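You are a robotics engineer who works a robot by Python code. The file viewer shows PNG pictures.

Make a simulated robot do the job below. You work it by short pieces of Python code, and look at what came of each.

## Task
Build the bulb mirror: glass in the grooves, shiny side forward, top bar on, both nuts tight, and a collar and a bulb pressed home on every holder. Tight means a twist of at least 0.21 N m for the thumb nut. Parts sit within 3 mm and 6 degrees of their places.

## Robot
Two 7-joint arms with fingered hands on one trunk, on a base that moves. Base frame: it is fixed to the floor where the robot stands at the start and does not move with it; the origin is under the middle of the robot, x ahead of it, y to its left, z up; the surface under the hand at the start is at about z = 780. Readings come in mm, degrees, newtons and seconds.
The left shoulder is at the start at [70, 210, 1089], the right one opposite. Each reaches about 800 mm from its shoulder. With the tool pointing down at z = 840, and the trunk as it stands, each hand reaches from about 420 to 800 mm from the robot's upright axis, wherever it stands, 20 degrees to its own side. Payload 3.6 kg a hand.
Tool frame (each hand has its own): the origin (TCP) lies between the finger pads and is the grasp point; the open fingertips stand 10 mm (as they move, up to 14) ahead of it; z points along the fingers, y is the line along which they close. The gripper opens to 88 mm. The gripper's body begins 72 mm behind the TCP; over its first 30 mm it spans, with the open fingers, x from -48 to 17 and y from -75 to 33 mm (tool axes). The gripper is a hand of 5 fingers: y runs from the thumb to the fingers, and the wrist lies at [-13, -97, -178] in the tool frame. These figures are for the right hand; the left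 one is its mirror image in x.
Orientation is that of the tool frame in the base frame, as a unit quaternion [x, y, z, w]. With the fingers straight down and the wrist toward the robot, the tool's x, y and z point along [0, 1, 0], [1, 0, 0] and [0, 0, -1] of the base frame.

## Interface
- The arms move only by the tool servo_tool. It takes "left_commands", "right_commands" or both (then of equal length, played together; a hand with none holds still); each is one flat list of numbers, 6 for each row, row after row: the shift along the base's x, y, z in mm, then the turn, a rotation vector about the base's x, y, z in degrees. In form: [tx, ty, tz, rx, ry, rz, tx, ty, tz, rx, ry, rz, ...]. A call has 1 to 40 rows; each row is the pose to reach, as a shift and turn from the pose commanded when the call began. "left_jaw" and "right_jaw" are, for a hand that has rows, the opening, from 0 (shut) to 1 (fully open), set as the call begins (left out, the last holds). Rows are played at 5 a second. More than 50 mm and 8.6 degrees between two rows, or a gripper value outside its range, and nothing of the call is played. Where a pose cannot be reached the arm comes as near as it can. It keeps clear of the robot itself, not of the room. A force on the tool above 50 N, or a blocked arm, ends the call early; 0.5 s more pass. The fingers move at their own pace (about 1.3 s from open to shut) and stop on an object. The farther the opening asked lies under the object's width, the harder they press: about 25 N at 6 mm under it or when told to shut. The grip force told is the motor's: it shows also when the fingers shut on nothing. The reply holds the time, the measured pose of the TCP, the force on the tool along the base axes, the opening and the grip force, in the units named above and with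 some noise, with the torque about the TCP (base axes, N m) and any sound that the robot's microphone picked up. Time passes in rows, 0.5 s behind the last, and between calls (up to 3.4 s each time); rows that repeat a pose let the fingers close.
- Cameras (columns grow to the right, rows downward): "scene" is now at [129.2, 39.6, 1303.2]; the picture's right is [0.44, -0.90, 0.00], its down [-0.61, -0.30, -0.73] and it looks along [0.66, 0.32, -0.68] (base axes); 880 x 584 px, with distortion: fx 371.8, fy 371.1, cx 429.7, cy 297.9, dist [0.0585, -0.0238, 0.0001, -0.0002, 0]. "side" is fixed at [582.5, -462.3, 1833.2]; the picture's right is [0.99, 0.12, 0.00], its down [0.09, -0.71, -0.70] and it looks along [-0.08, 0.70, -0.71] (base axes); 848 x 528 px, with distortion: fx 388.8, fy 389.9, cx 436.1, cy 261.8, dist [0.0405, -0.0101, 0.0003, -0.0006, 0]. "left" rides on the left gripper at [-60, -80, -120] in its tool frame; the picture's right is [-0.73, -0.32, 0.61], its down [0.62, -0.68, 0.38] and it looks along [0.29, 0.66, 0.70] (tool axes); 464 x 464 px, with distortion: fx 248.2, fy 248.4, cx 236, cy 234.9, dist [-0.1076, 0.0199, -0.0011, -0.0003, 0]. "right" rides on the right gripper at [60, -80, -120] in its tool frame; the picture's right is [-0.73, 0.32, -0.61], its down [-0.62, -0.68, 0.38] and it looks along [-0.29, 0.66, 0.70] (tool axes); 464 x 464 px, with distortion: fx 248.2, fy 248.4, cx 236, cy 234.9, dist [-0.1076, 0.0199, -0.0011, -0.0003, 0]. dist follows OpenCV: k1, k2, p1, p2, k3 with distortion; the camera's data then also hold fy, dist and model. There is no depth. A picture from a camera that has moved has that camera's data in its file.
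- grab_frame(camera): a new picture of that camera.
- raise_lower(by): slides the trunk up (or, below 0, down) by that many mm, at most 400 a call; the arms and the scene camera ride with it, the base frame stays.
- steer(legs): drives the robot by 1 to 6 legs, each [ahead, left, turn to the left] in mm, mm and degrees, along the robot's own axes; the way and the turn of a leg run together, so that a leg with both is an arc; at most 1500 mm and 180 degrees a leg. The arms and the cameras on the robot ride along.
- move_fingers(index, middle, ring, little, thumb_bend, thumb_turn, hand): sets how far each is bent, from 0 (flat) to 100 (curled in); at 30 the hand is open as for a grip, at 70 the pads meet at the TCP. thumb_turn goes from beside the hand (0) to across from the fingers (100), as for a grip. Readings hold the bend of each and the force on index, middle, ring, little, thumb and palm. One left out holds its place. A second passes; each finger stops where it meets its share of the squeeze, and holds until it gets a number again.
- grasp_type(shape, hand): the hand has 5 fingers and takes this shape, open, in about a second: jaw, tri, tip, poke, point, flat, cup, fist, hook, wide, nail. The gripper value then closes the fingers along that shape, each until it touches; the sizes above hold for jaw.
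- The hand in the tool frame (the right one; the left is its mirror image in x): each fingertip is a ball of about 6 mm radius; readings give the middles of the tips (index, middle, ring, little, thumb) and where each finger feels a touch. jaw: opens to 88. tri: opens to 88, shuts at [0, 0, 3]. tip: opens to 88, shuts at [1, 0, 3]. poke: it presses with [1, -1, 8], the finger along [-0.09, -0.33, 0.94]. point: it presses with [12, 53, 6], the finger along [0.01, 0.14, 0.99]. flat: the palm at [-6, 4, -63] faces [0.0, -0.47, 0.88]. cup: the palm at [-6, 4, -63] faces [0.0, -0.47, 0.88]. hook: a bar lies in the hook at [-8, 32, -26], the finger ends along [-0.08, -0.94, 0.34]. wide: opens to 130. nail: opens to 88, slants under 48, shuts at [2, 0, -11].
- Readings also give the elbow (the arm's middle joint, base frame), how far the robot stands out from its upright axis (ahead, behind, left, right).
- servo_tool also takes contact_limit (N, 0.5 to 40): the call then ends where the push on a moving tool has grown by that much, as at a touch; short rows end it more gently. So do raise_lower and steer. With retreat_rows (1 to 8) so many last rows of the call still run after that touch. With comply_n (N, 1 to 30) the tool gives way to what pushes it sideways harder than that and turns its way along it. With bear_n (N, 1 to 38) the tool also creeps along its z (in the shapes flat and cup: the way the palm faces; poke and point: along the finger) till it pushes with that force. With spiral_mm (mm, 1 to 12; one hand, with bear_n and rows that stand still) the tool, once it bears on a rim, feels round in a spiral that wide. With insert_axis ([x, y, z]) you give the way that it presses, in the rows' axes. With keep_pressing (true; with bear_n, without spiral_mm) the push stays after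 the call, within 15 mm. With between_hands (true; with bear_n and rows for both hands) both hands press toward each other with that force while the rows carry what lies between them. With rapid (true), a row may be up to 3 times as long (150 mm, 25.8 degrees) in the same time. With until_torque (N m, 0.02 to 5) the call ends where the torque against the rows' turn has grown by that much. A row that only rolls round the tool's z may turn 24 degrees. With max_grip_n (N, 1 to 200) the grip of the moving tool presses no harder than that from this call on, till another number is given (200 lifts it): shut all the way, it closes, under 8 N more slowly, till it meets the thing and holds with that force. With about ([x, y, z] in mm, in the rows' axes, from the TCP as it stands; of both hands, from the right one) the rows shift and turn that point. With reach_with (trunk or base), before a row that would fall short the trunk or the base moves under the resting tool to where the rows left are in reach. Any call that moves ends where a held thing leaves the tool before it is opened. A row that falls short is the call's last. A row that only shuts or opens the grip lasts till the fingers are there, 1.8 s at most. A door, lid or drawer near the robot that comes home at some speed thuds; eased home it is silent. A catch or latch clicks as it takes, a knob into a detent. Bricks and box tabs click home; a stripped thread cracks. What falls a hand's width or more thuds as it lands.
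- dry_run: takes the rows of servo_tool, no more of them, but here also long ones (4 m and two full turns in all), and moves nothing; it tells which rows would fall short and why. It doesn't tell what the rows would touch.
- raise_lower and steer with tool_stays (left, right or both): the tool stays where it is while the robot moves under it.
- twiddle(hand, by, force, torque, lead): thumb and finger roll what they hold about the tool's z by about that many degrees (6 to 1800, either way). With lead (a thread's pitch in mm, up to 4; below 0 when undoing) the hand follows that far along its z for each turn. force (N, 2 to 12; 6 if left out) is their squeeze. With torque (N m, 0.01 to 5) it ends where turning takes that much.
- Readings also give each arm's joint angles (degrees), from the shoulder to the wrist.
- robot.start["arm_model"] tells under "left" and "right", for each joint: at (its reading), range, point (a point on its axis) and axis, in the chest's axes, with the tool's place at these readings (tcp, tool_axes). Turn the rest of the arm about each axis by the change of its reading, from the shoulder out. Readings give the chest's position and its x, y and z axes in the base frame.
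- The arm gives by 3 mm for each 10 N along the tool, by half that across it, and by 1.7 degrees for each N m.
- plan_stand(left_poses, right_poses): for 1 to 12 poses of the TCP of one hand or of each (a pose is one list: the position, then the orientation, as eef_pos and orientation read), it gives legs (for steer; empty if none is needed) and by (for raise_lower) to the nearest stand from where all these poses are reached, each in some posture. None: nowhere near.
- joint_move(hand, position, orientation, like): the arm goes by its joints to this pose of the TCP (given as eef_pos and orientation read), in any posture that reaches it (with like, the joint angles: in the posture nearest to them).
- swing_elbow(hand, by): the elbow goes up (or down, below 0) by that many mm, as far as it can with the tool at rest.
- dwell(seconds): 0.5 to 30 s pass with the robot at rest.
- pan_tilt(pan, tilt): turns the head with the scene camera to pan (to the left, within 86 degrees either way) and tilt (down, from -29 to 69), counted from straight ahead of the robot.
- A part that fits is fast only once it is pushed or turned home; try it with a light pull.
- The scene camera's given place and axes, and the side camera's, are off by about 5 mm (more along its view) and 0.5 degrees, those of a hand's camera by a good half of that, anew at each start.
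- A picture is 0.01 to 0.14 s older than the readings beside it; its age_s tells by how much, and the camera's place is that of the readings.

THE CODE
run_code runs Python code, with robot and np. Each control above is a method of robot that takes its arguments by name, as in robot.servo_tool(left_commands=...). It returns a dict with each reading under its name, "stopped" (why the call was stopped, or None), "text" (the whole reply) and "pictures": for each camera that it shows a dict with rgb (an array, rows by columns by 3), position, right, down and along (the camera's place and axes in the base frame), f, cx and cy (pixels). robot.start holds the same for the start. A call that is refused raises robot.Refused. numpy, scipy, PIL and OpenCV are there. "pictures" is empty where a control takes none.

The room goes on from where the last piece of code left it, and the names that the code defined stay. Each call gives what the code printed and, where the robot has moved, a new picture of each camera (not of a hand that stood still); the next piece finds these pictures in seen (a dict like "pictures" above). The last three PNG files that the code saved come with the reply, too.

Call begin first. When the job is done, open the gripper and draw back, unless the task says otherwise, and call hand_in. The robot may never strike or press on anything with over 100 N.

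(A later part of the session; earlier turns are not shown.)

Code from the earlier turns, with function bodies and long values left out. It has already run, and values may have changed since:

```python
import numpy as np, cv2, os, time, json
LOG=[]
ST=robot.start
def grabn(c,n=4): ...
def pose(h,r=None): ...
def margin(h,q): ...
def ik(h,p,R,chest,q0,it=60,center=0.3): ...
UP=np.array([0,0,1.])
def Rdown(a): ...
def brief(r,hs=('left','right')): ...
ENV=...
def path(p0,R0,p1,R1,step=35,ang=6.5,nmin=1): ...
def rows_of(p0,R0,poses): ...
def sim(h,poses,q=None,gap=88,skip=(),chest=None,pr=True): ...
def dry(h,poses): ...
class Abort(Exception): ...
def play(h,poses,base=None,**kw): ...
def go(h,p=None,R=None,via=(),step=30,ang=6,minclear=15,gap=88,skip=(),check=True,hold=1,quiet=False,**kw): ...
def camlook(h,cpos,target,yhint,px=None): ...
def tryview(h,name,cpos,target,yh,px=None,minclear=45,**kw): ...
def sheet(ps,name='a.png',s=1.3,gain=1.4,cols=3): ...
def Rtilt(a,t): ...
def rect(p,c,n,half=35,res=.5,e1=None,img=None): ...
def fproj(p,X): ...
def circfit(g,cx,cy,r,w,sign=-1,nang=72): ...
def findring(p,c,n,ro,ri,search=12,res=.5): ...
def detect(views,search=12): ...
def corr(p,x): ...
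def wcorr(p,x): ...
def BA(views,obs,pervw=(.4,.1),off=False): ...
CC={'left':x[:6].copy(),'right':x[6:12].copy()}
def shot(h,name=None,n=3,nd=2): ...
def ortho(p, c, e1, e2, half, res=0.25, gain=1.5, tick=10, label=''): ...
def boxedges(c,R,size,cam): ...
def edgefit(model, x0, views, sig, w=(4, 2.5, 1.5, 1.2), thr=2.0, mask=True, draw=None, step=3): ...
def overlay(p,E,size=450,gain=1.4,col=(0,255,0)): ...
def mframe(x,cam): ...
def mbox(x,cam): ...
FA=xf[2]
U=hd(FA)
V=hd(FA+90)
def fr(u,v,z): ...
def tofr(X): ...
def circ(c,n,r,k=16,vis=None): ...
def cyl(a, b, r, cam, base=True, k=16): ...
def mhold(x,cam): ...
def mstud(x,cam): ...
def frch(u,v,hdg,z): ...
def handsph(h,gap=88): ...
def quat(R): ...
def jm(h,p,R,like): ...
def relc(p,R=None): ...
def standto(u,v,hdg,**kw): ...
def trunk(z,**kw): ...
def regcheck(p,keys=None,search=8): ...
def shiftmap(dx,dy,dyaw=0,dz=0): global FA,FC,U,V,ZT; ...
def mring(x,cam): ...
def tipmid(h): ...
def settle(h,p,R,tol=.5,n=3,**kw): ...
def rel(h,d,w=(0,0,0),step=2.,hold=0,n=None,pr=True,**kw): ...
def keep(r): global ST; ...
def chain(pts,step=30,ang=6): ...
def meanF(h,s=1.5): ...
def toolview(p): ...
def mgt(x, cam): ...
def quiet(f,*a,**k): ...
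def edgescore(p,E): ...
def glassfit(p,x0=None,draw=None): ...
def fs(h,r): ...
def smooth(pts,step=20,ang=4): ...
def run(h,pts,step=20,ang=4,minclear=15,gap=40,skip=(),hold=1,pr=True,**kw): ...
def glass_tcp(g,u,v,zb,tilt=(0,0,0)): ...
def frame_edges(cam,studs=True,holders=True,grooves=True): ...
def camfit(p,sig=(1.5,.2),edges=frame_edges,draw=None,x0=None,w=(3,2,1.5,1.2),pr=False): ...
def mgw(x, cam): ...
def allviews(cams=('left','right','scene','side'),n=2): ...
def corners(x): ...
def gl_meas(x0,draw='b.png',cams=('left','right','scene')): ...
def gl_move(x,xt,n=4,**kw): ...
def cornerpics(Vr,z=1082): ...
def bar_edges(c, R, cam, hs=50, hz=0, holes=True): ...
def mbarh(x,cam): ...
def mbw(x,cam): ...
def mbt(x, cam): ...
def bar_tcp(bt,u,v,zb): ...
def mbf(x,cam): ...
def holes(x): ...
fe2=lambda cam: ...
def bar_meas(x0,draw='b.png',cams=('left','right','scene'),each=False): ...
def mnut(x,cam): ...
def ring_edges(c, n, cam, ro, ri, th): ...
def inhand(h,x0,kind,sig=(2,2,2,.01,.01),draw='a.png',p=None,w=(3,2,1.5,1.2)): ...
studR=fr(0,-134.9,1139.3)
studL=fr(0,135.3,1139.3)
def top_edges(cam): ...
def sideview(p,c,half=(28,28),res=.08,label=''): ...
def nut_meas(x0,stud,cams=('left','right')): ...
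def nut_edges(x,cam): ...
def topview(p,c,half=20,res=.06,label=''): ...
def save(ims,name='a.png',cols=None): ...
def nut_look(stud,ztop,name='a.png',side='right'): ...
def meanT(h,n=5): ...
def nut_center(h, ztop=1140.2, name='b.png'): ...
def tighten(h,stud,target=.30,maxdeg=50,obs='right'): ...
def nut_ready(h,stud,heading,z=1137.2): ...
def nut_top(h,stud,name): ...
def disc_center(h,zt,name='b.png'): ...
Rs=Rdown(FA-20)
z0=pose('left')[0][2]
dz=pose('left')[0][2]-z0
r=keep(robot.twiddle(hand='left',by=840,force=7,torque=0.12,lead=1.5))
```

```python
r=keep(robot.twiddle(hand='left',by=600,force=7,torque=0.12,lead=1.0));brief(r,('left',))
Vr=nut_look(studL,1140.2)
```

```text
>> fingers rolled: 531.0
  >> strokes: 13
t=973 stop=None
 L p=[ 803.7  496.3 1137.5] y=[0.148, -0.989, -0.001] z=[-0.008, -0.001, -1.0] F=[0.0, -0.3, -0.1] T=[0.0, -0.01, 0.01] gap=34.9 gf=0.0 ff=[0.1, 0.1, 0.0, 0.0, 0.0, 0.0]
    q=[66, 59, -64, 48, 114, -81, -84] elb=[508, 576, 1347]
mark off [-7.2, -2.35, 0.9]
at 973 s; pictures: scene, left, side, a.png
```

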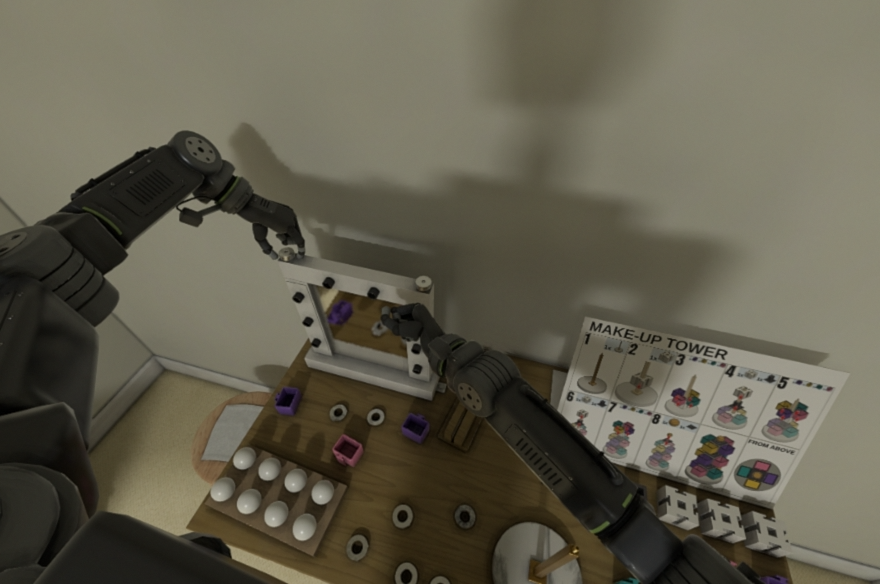

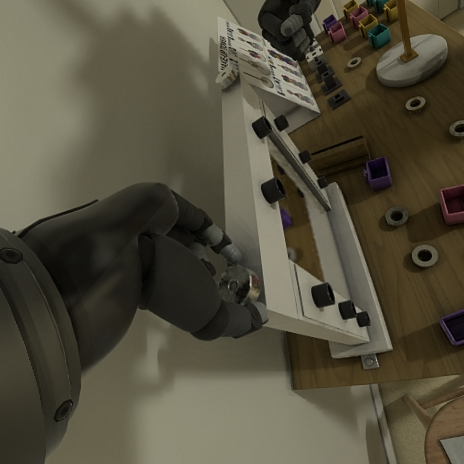

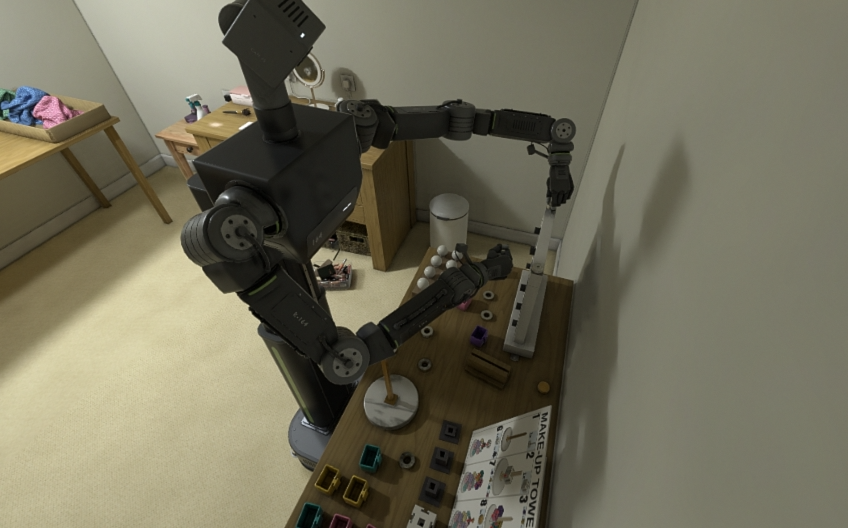

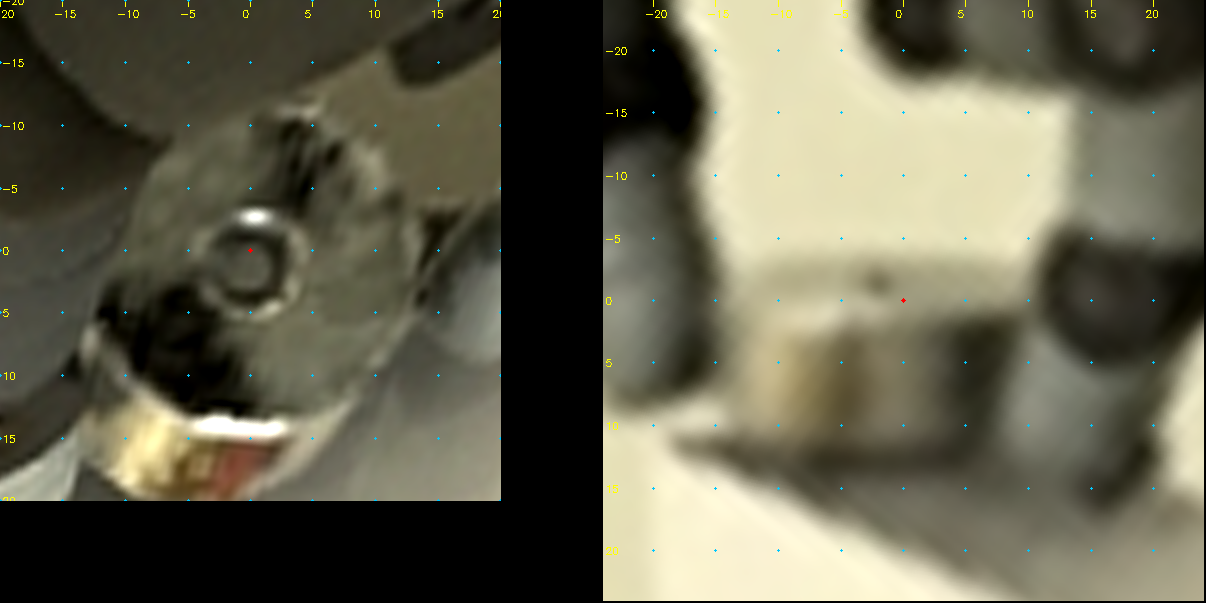

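```python
print(r['text'].split('\n')[-4:])
rel('left',[0,0,0],n=1,hold=2,left_jaw=.5,pr=False)
go('left',pose('left')[0]+UP*22-U*2,pose('left')[1],check=False,step=5,quiet=True)
nut_ready('left',studL,12);brief(ST,('left',))
r=keep(robot.twiddle(hand='left',by=150,force=12,torque=0.30));brief(r,('left',));print(r['text'].split('\n')[-3:])
Vr=nut_look(studL,1140.2)
```

```text
['chest axes: [[0.9669, -0.2551, -0.0028], [0.2551, 0.9669, -0.0019], [0.0032, 0.0011, 1.0]]', 'head pan, tilt: [19.9, 48.1]', 'fingers rolled: 531.0', 'strokes: 13']
  nut in tool [ 1.7  1.2 -2.1] m 0.65
  corr [ 1.2  1.7 -0.9]
t=984 stop=None
 L p=[ 808.5  498.8 1137.2] y=[1.0, 0.003, 0.004] z=[0.004, 0.001, -1.0] F=[0.1, -0.5, -0.2] T=[0.01, -0.03, 0.0] gap=40.0 gf=0.1 ff=[0.1, 0.0, 0.0, 0.1, 0.0, 0.0]
    q=[70, 76, -82, 92, 60, -49, 42] elb=[448, 631, 1373]
  >> fingers rolled: 41.0
  >> strokes: 2
t=1046 stop=it turns too hard, or the strokes slip, at about 0.02 N m
 L p=[ 826.1  488.1 1142. ] y=[0.94, 0.341, 0.011] z=[0.014, -0.005, -1.0] F=[-0.4, 0.5, 0.0] T=[0.02, -0.02, -0.01] gap=47.5 gf=0.1 ff=[0.0, 0.1, 0.0, 0.0, 0.0, 0.1]
    q=[63, 69, -70, 91, 47, -65, 65] elb=[471, 610, 1352]
['fingers rolled: 41.0', 'strokes: 2', 'stopped: it turns too hard, or the strokes slip, at about 0.02 N m']
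mark off [21.63, -5.21, 0.9]
at 1046 s; pictures: scene, left, side, b.png, a.png
```

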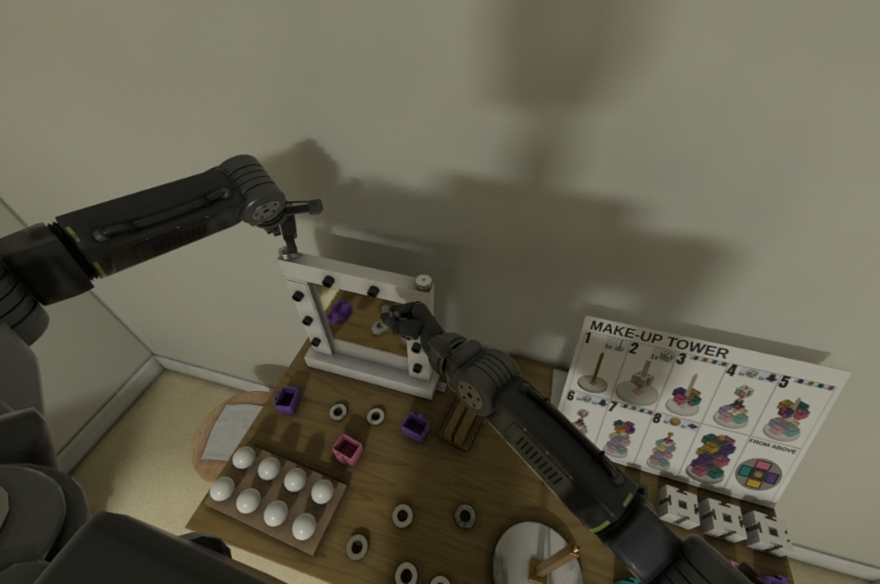

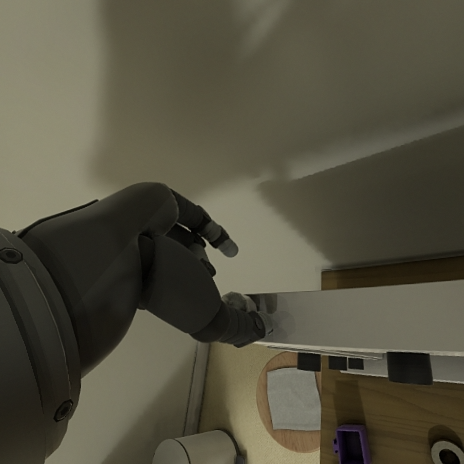

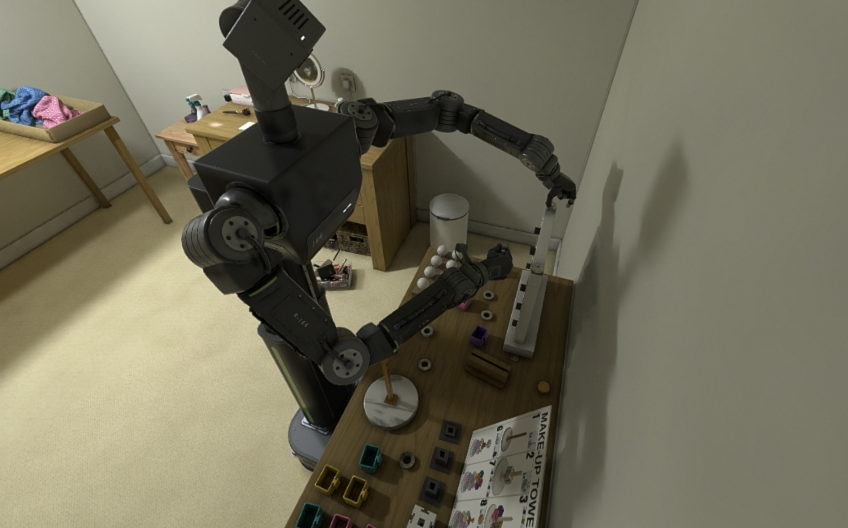

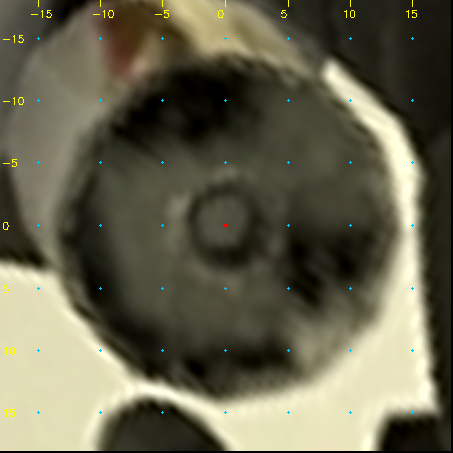

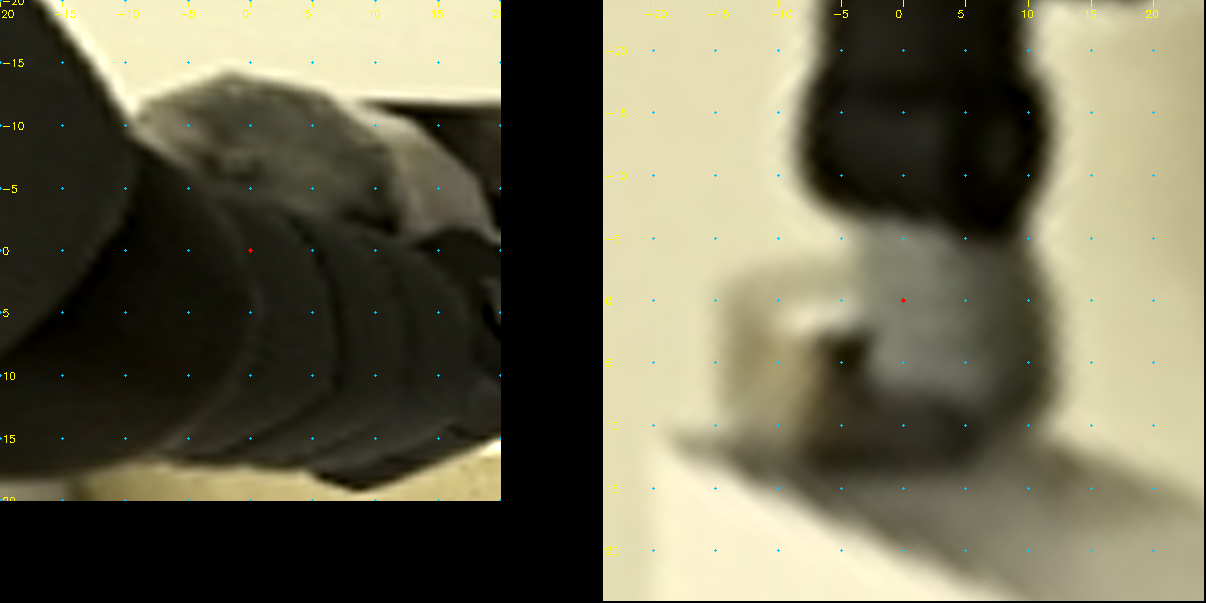

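```python
import inspect
print(studL, studR)
print(pose('left'), pose('right'))
```

```text
[ 807.9  498.8 1139.3] [ 752.5  234.3 1139.3]
(array([ 826.1,  488.1, 1142. ]), array([[-0.3,  0.9,  0. ],
       [ 0.9,  0.3, -0. ],
       [-0. ,  0. , -1. ]])) (array([ 661.2,  300. , 1127.6]), array([[-0. ,  1. ,  0.1],
       [ 0.3, -0. ,  1. ],
       [ 1. ,  0.1, -0.3]]))
at 1046 s; pictures: none, as the robot has not moved
```

```python
r=rel('left',[0,0,22],step=5,hold=1,contact_limit=4)
print(ST['left_joints'] if 'left_joints' in ST else [k for k in ST])
```

```text
t=1048 stop=None
 L p=[ 827.7  487.7 1163.5] y=[0.94, 0.341, 0.011] z=[0.014, -0.005, -1.0] F=[-0.4, 0.6, 0.0] T=[0.01, 0.0, -0.03] gap=47.5 gf=0.0 ff=[0.0, 0.0, 0.0, 0.0, 0.0, 0.0]
    q=[65, 69, -69, 92, 48, -68, 63] elb=[469, 612, 1358]
['stopped', 'text', 't', 'left_eef_pos', 'left_orientation', 'left_contact_force', 'left_ft_torque', 'left_finger_gap', 'left_gripper_force', 'left_shape', 'left_bend', 'left_finger forces', 'left_fingertips', 'left_joint angles', 'left_elbow', 'right_eef_pos', 'right_orientation', 'right_contact_force', 'right_ft_torque', 'right_finger_gap', 'right_gripper_force', 'right_shape', 'right_bend', 'right_finger forces', 'right_fingertips', 'right_joint angles', 'right_elbow', 'trunk travel left (down, up)', 'robot x, y, heading', 'stands out', 'chest position', 'chest axes', 'head pan, tilt', 'pictures', "right joints allow a turn about the tool's z of", "left joints allow a turn about the tool's z of", 'left_mean force', 'right_mean force', 'left_touch', 'stopped in row 12 (left hand)', 'stopped in row 19 (left hand)', 'stopped in row 14 (left hand)', 'stopped in row 13 (left hand)', 'stopped in row 21 (left hand)', 'stopped in row 8 (left hand)', 'fingers rolled', 'strokes',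 'stopped in row 24 (left hand)']
at 1048 s; pictures: scene, left, side
```

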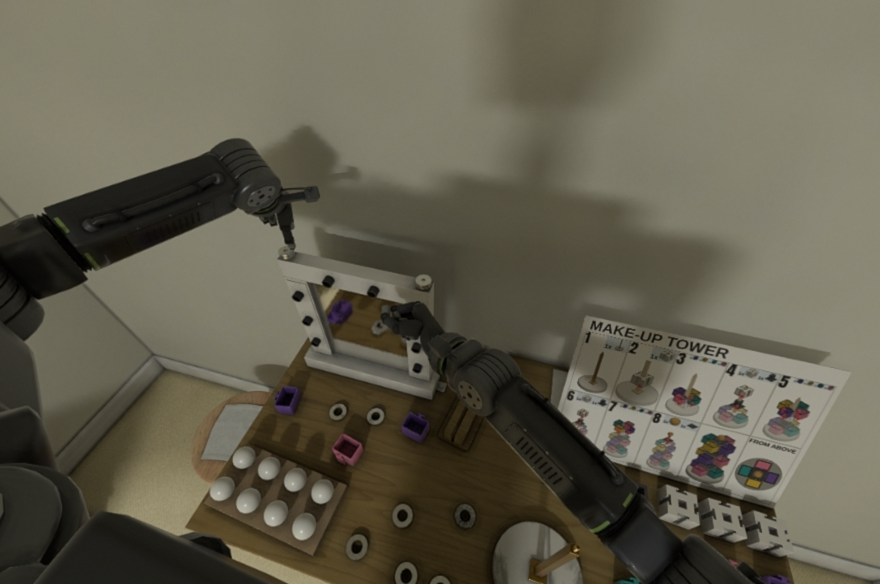

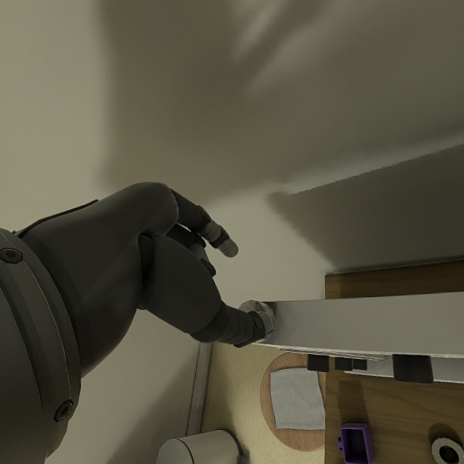

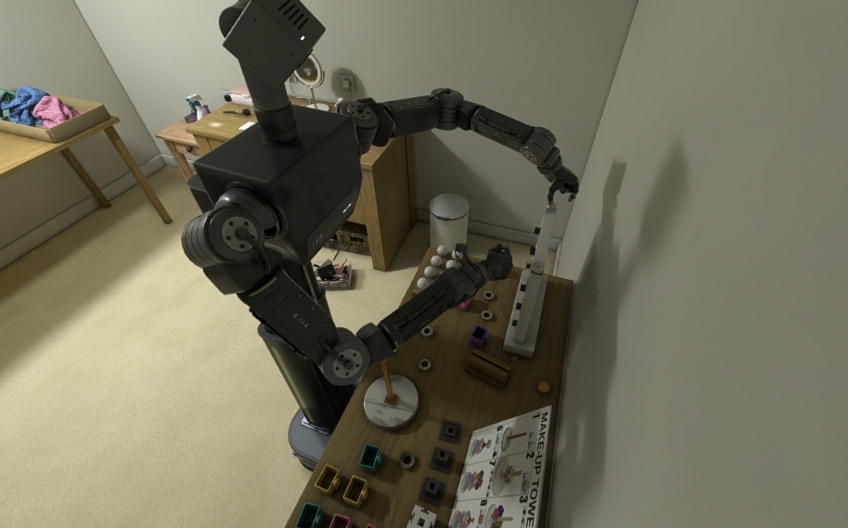

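```python
n=0
for l in LOG[::-1]:
    t=l['text'] if isinstance(l,dict) else str(l)
    if 'stroke' in t:
        print(t[:420].replace('\n',' | '));print('--');n+=1
        if n>5:break
print(list(ENV))
```

```text
t: 1046.4 | left_eef_pos: [826.1, 488.1, 1142.0] | left_orientation: [0.574, 0.819, 0.002, 0.007] | left_contact_force: [-0.4, 0.5, 0.0] | left_ft_torque: [0.02, -0.02, -0.01] | left_finger_gap: 47.5 | left_gripper_force: 0.1 | left_shape: tip | left_bend: [49.0, 93.0, 95.0, 96.0, 46.0, 100.0] | left_finger forces: [0.0, 0.1, 0.0, 0.0, 0.0, 0.1] | left_fingertips: [[0.3, 29.4, 2.7], [7.2, -3.1, -39.9], [21.3, -6.1, -45.8], [30.6, -7.7, 
--
t: 973.2 | left_eef_pos: [803.7, 496.3, 1137.5] | left_orientation: [0.997, 0.074, -0.004, 0.0] | left_contact_force: [0.0, -0.3, -0.1] | left_mean force: [-2.52, 0.47, -0.08] | left_ft_torque: [0.0, -0.01, 0.01] | left_finger_gap: 34.9 | left_gripper_force: 0.0 | left_shape: tip | left_bend: [55.0, 93.0, 95.0, 96.0, 53.0, 100.0] | left_finger forces: [0.1, 0.1, 0.0, 0.0, 0.0, 0.0] | left_fingertips: [[0.6, 21.7, 3.0], [8.3, -2.5, -40.1],
--
t: 909.7 | left_eef_pos: [807.2, 500.5, 1138.7] | left_orientation: [0.875, 0.484, -0.003, -0.002] | left_contact_force: [0.7, 0.0, 0.3] | left_ft_torque: [0.0, 0.03, -0.01] | left_finger_gap: 32.7 | left_gripper_force: 0.1 | left_shape: tip | left_bend: [57.0, 96.0, 97.0, 99.0, 54.0, 100.0] | left_finger forces: [0.1, 0.0, 0.0, 0.0, 0.0, 0.0] | left_fingertips: [[-1.8, 20.1, 2.7], [7.3, -2.1, -42.8], [21.3, -5.0, -50.2], [30.9, -6.1, -
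--
t: 814.7 | left_eef_pos: [752.4, 236.2, 1137.2] | left_orientation: [0.723, 0.691, -0.002, -0.003] | left_contact_force: [-0.2, -0.4, -0.8] | left_ft_torque: [-0.02, -0.01, -0.03] | left_finger_gap: 43.8 | left_gripper_force: 0.0 | left_shape: tip | left_bend: [50.0, 93.0, 95.0, 96.0, 50.0, 100.0] | left_finger forces: [0.0, 0.0, 0.1, 0.0, 0.1, 0.0] | left_fingertips: [[0.2, 27.2, 2.7], [7.8, -3.3, -39.5], [20.4, -5.8, -47.0], [31.1, -6
--
t: 778.3 | left_eef_pos: [752.0, 235.7, 1137.3] | left_orientation: [0.828, 0.561, -0.002, -0.002] | left_contact_force: [0.3, -0.5, -0.7] | left_ft_torque: [0.01, -0.01, 0.0] | left_finger_gap: 43.6 | left_gripper_force: 0.0 | left_shape: tip | left_bend: [50.0, 93.0, 95.0, 96.0, 50.0, 100.0] | left_finger forces: [0.1, 0.0, 0.0, 0.0, 0.0, 0.1] | left_fingertips: [[0.1, 27.8, 3.1], [6.8, -2.7, -40.0], [20.4, -5.8, -47.0], [31.1, -6.7, 
--
t: 641.9 | left_eef_pos: [751.5, 234.6, 1136.6] | left_orientation: [1.0, -0.026, -0.001, 0.0] | left_contact_force: [0.1, -1.0, -0.1] | left_mean force: [-0.5, 0.07, -0.04] | left_ft_torque: [0.0, -0.02, 0.0] | left_finger_gap: 29.3 | left_gripper_force: 0.0 | left_shape: tip | left_bend: [55.0, 93.0, 96.0, 96.0, 56.0, 100.0] | left_finger forces: [0.1, 0.0, 0.0, 0.0, 0.0, 0.0] | left_fingertips: [[0.0, 21.6, 3.2], [7.0, -2.9, -39.8], [2
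--
['postL', 'postR', 'studL', 'studR', 'fbase', 'pole', 'disc', 'tray', 'boxes', 'wall', 'poster', 'hold', 'rack', 'glass', 'bar', 'nuts']
at 1048 s; pictures: none, as the robot has not moved
```

```python
n=0
for l in LOG[::-1]:
    t=l['text'] if isinstance(l,dict) else str(l)
    if 'stroke' in t:
        print([x for x in t.split('\n') if any(k in x for k in ('stop','rolled','strokes','allow','note'))]);n+=1
        if n>5:break
q0=np.array(ST['left_joint angles'],float)
for st in [(-571,-300,-3),(-571,-200,-3),(-571,-150,-3),(-700,-50,0),(-700,0,0),(-571,-150,15)]:
    ch=frch(*st,1400);q=q0.copy();o=[]
    for hg in range(30,-91,-15):
        q,e,pts=ik('left',studL*[1,1,0]+UP*1137,Rdown(FA+hg),ch,q);o.append('%d:%d/%d'%(hg,margin('left',q).min(),e))
    print(st,o,q.round(0))
```

```text
['fingers rolled: 41.0', 'strokes: 2', 'stopped: it turns too hard, or the strokes slip, at about 0.02 N m']
['fingers rolled: 531.0', 'strokes: 13']
['fingers rolled: 840.0', 'strokes: 24']
['fingers rolled: 98.0', 'strokes: 4', 'stopped: the twist at the wrist rose to the torque asked for']
['fingers rolled: 71.0', 'strokes: 3', 'stopped: the twist at the wrist rose to the torque asked for']
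['fingers rolled: 811.0', 'strokes: 23', 'stopped: the twist at the wrist rose to the torque asked for']
(-571, -300, -3) ['30:20/0', '15:29/0', '0:35/0', '-15:35/0', '-30:29/0', '-45:20/0', '-60:11/0', '-75:0/5', '-90:0/75'] [  82.   49.  -96.   25.  131.  -81. -112.]
(-571, -200, -3) ['30:13/0', '15:21/0', '0:29/0', '-15:34/0', '-30:34/0', '-45:28/0', '-60:21/0', '-75:12/0', '-90:3/0'] [ 84.  53. -98.  54. 133. -78. -95.]
(-571, -150, -3) ['30:11/0', '15:18/0', '0:26/0', '-15:32/0', '-30:34/0', '-45:31/0', '-60:24/0', '-75:16/0', '-90:8/0'] [ 83.  52. -95.  62. 129. -73. -87.]
(-700, -50, 0) ['30:17/0', '15:22/0', '0:28/0', '-15:31/0', '-30:31/0', '-45:25/0', '-60:11/4', '-75:5/33', '-90:2/54'] [ 78.  16. -72.  22. 109. -79. -89.]
(-700, 0, 0) ['30:15/0', '15:21/0', '0:26/0', '-15:30/0', '-30:31/0', '-45:27/0', '-60:11/0', '-75:8/30', '-90:2/51'] [ 78.  12. -72.  22. 108. -78. -86.]
(-571, -150, 15) ['30:17/0', '15:22/0', '0:28/0', '-15:32/0', '-30:31/0', '-45:27/0', '-60:20/0', '-75:9/0', '-90:0/47'] [  82.    8.  -91.   15.  127.  -81. -101.]
at 1048 s; pictures: none, as the robot has not moved
```

```python
keep(robot.grasp_type(shape='tip',hand='left'))
nut_ready('left',studL,-10,z=1136.4)
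x=nut_center('left');fs('left',ST);print(tofr(pose('left')[0]))
p=corr(grabn('right',2),CC['right']);save([sideview(p,studL-UP*3,(34,20),.08)],'a.png')
```

```text
nut in tool [ 0.7 -0.9 -4.1] m 0.47
  corr [-0.6  1.   0.3]
  nut in tool [ 0.9  0.6 -3.1] m 0.57
1055.4 tips [[0.0, 25.3, 3.0], [6.9, -2.8, -38.8], [0.0, -26.6, 1.9]] ff [0.0, 0.1, 0.0, 0.0, 0.0, 0.0] gf 0.1 [52.0, 93.0, 95.0, 96.0, 51.0, 100.0] tip
[  -1.8  134.7 1137.1]
at 1055 s; pictures: scene, left, side, b.png, a.png
```

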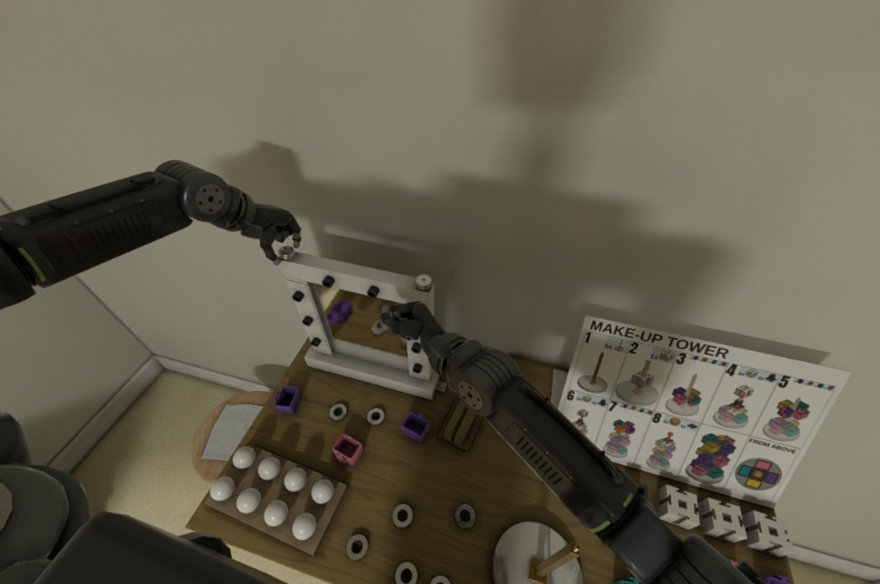

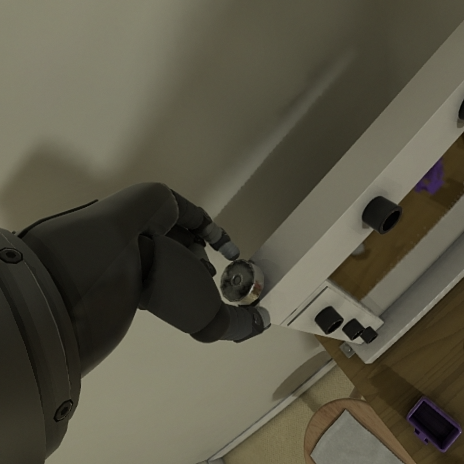

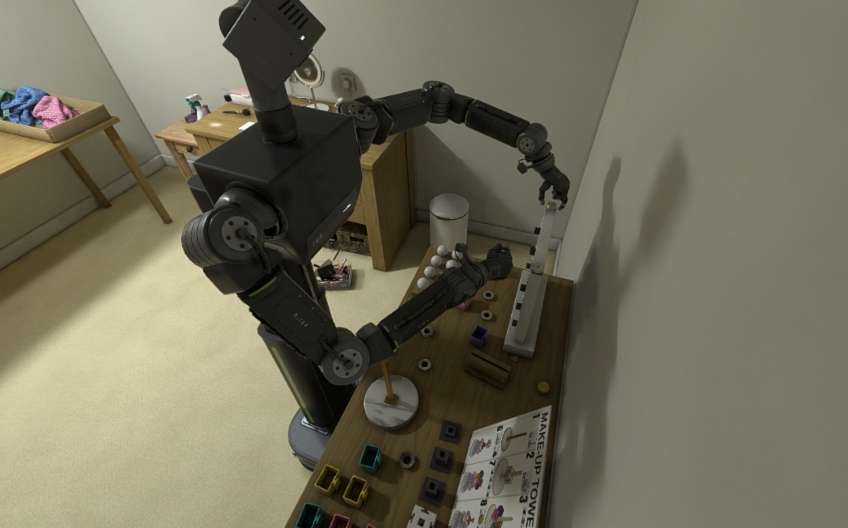

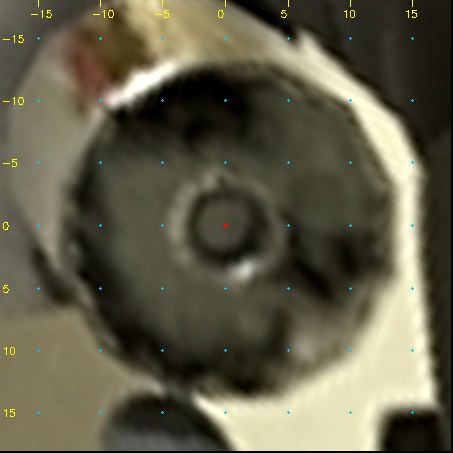

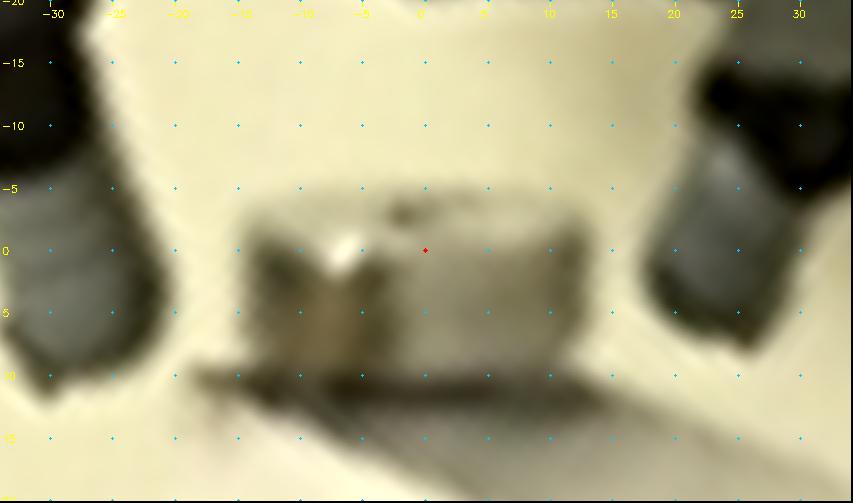

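```python
p0,R0=pose('left');rel('left',R0@[0.6,0.6,0.7],n=1,hold=2,pr=False)
x=nut_center('left')
r=keep(robot.twiddle(hand='left',by=100,force=12,torque=0.28))
print([x for x in r['text'].split('\n') if any(k in x for k in ('stop','rolled','strokes','allow','sound'))]);brief(r,('left',));print(tofr(pose('left')[0]))
p=corr(grabn('right',2),CC['right']);save([sideview(p,studL-UP*3,(34,20),.08)],'a.png')
```

```text
nut in tool [ 1.2  0.1 -2.5] m 0.45
  >> fingers rolled: 89.0
  >> strokes: 5
['fingers rolled: 89.0', 'strokes: 5', 'stopped: the twist at the wrist rose to the torque asked for']
t=1106 stop=the twist at the wrist rose to the torque asked for
 L p=[ 806.8  498.4 1136.6] y=[0.95, 0.311, 0.001] z=[0.002, -0.001, -1.0] F=[0.1, -0.2, 0.6] T=[0.01, -0.01, -0.03] gap=43.9 gf=0.0 ff=[0.1, 0.0, 0.1, 0.1, 0.0, 0.0]
    q=[58, 72, -66, 95, 48, -64, 63] elb=[454, 625, 1351]
[  -1.   134.7 1136.6]
at 1106 s; pictures: scene, left, side, b.png, a.png
```

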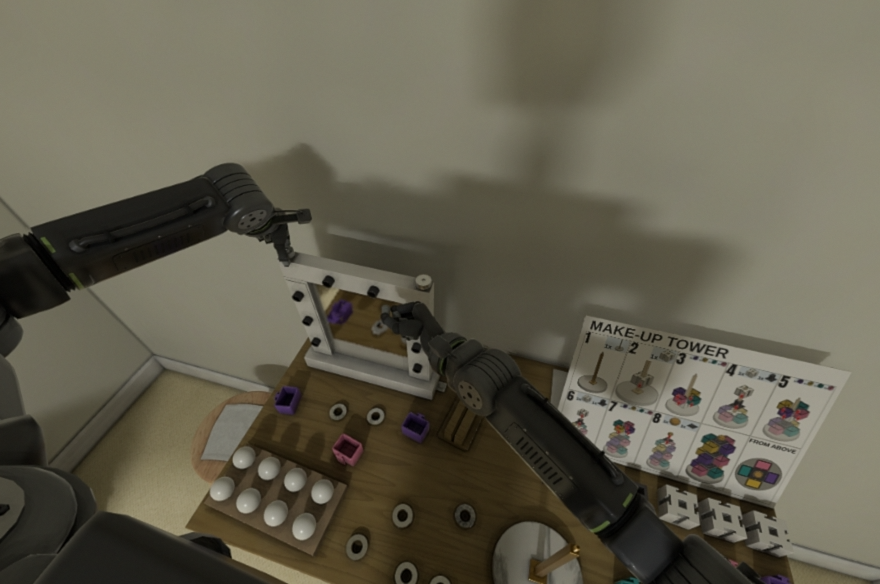

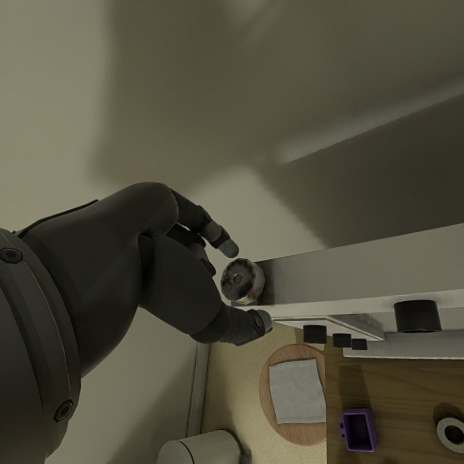

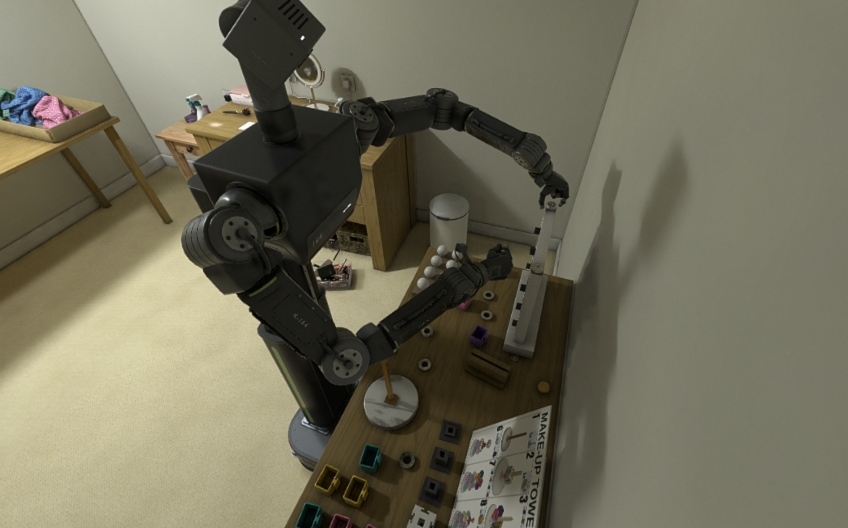

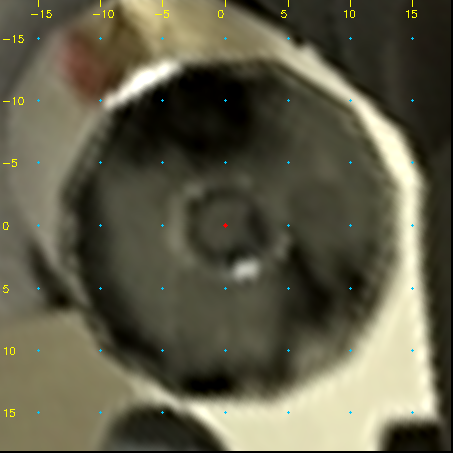

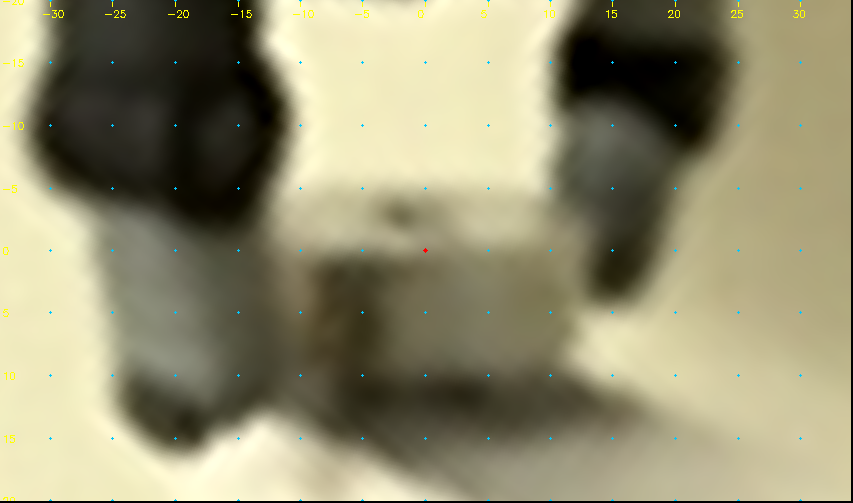

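```python
nut_ready('left',studL,-10,z=1136.8)
p0,R0=pose('left');x=nut_center('left')
r=keep(robot.twiddle(hand='left',by=100,force=12,torque=0.32))
print([x for x in r['text'].split('\n') if any(k in x for k in ('stop','rolled','strokes','allow','sound'))]);brief(r,('left',));print(tofr(pose('left')[0]))
p=corr(grabn('right',2),CC['right']);save([sideview(p,studL-UP*3,(34,20),.08)],'a.png')
```

```text
nut in tool [ 1.6  0.2 -3.6] m 0.54
  corr [0.8 1.4 0.2]
  nut in tool [-0.1 -0.8 -4.8] m 0.45
  >> fingers rolled: 50.0
  >> strokes: 2
['fingers rolled: 50.0', 'strokes: 2', 'stopped: the twist at the wrist rose to the torque asked for']
t=1169 stop=the twist at the wrist rose to the torque asked for
 L p=[ 808.6  501.3 1137.4] y=[0.913, -0.408, 0.0] z=[0.0, 0.0, -1.0] F=[-1.1, -0.7, -0.2] T=[0.0, -0.03, 0.0] gap=42.8 gf=0.1 ff=[0.0, 0.0, 0.0, 0.0, 0.1, 0.0]
    q=[51, 74, -57, 84, 82, -48, -2] elb=[444, 629, 1347]
[   0.1  137.9 1137.4]
at 1169 s; pictures: scene, left, side, b.png, a.png
```

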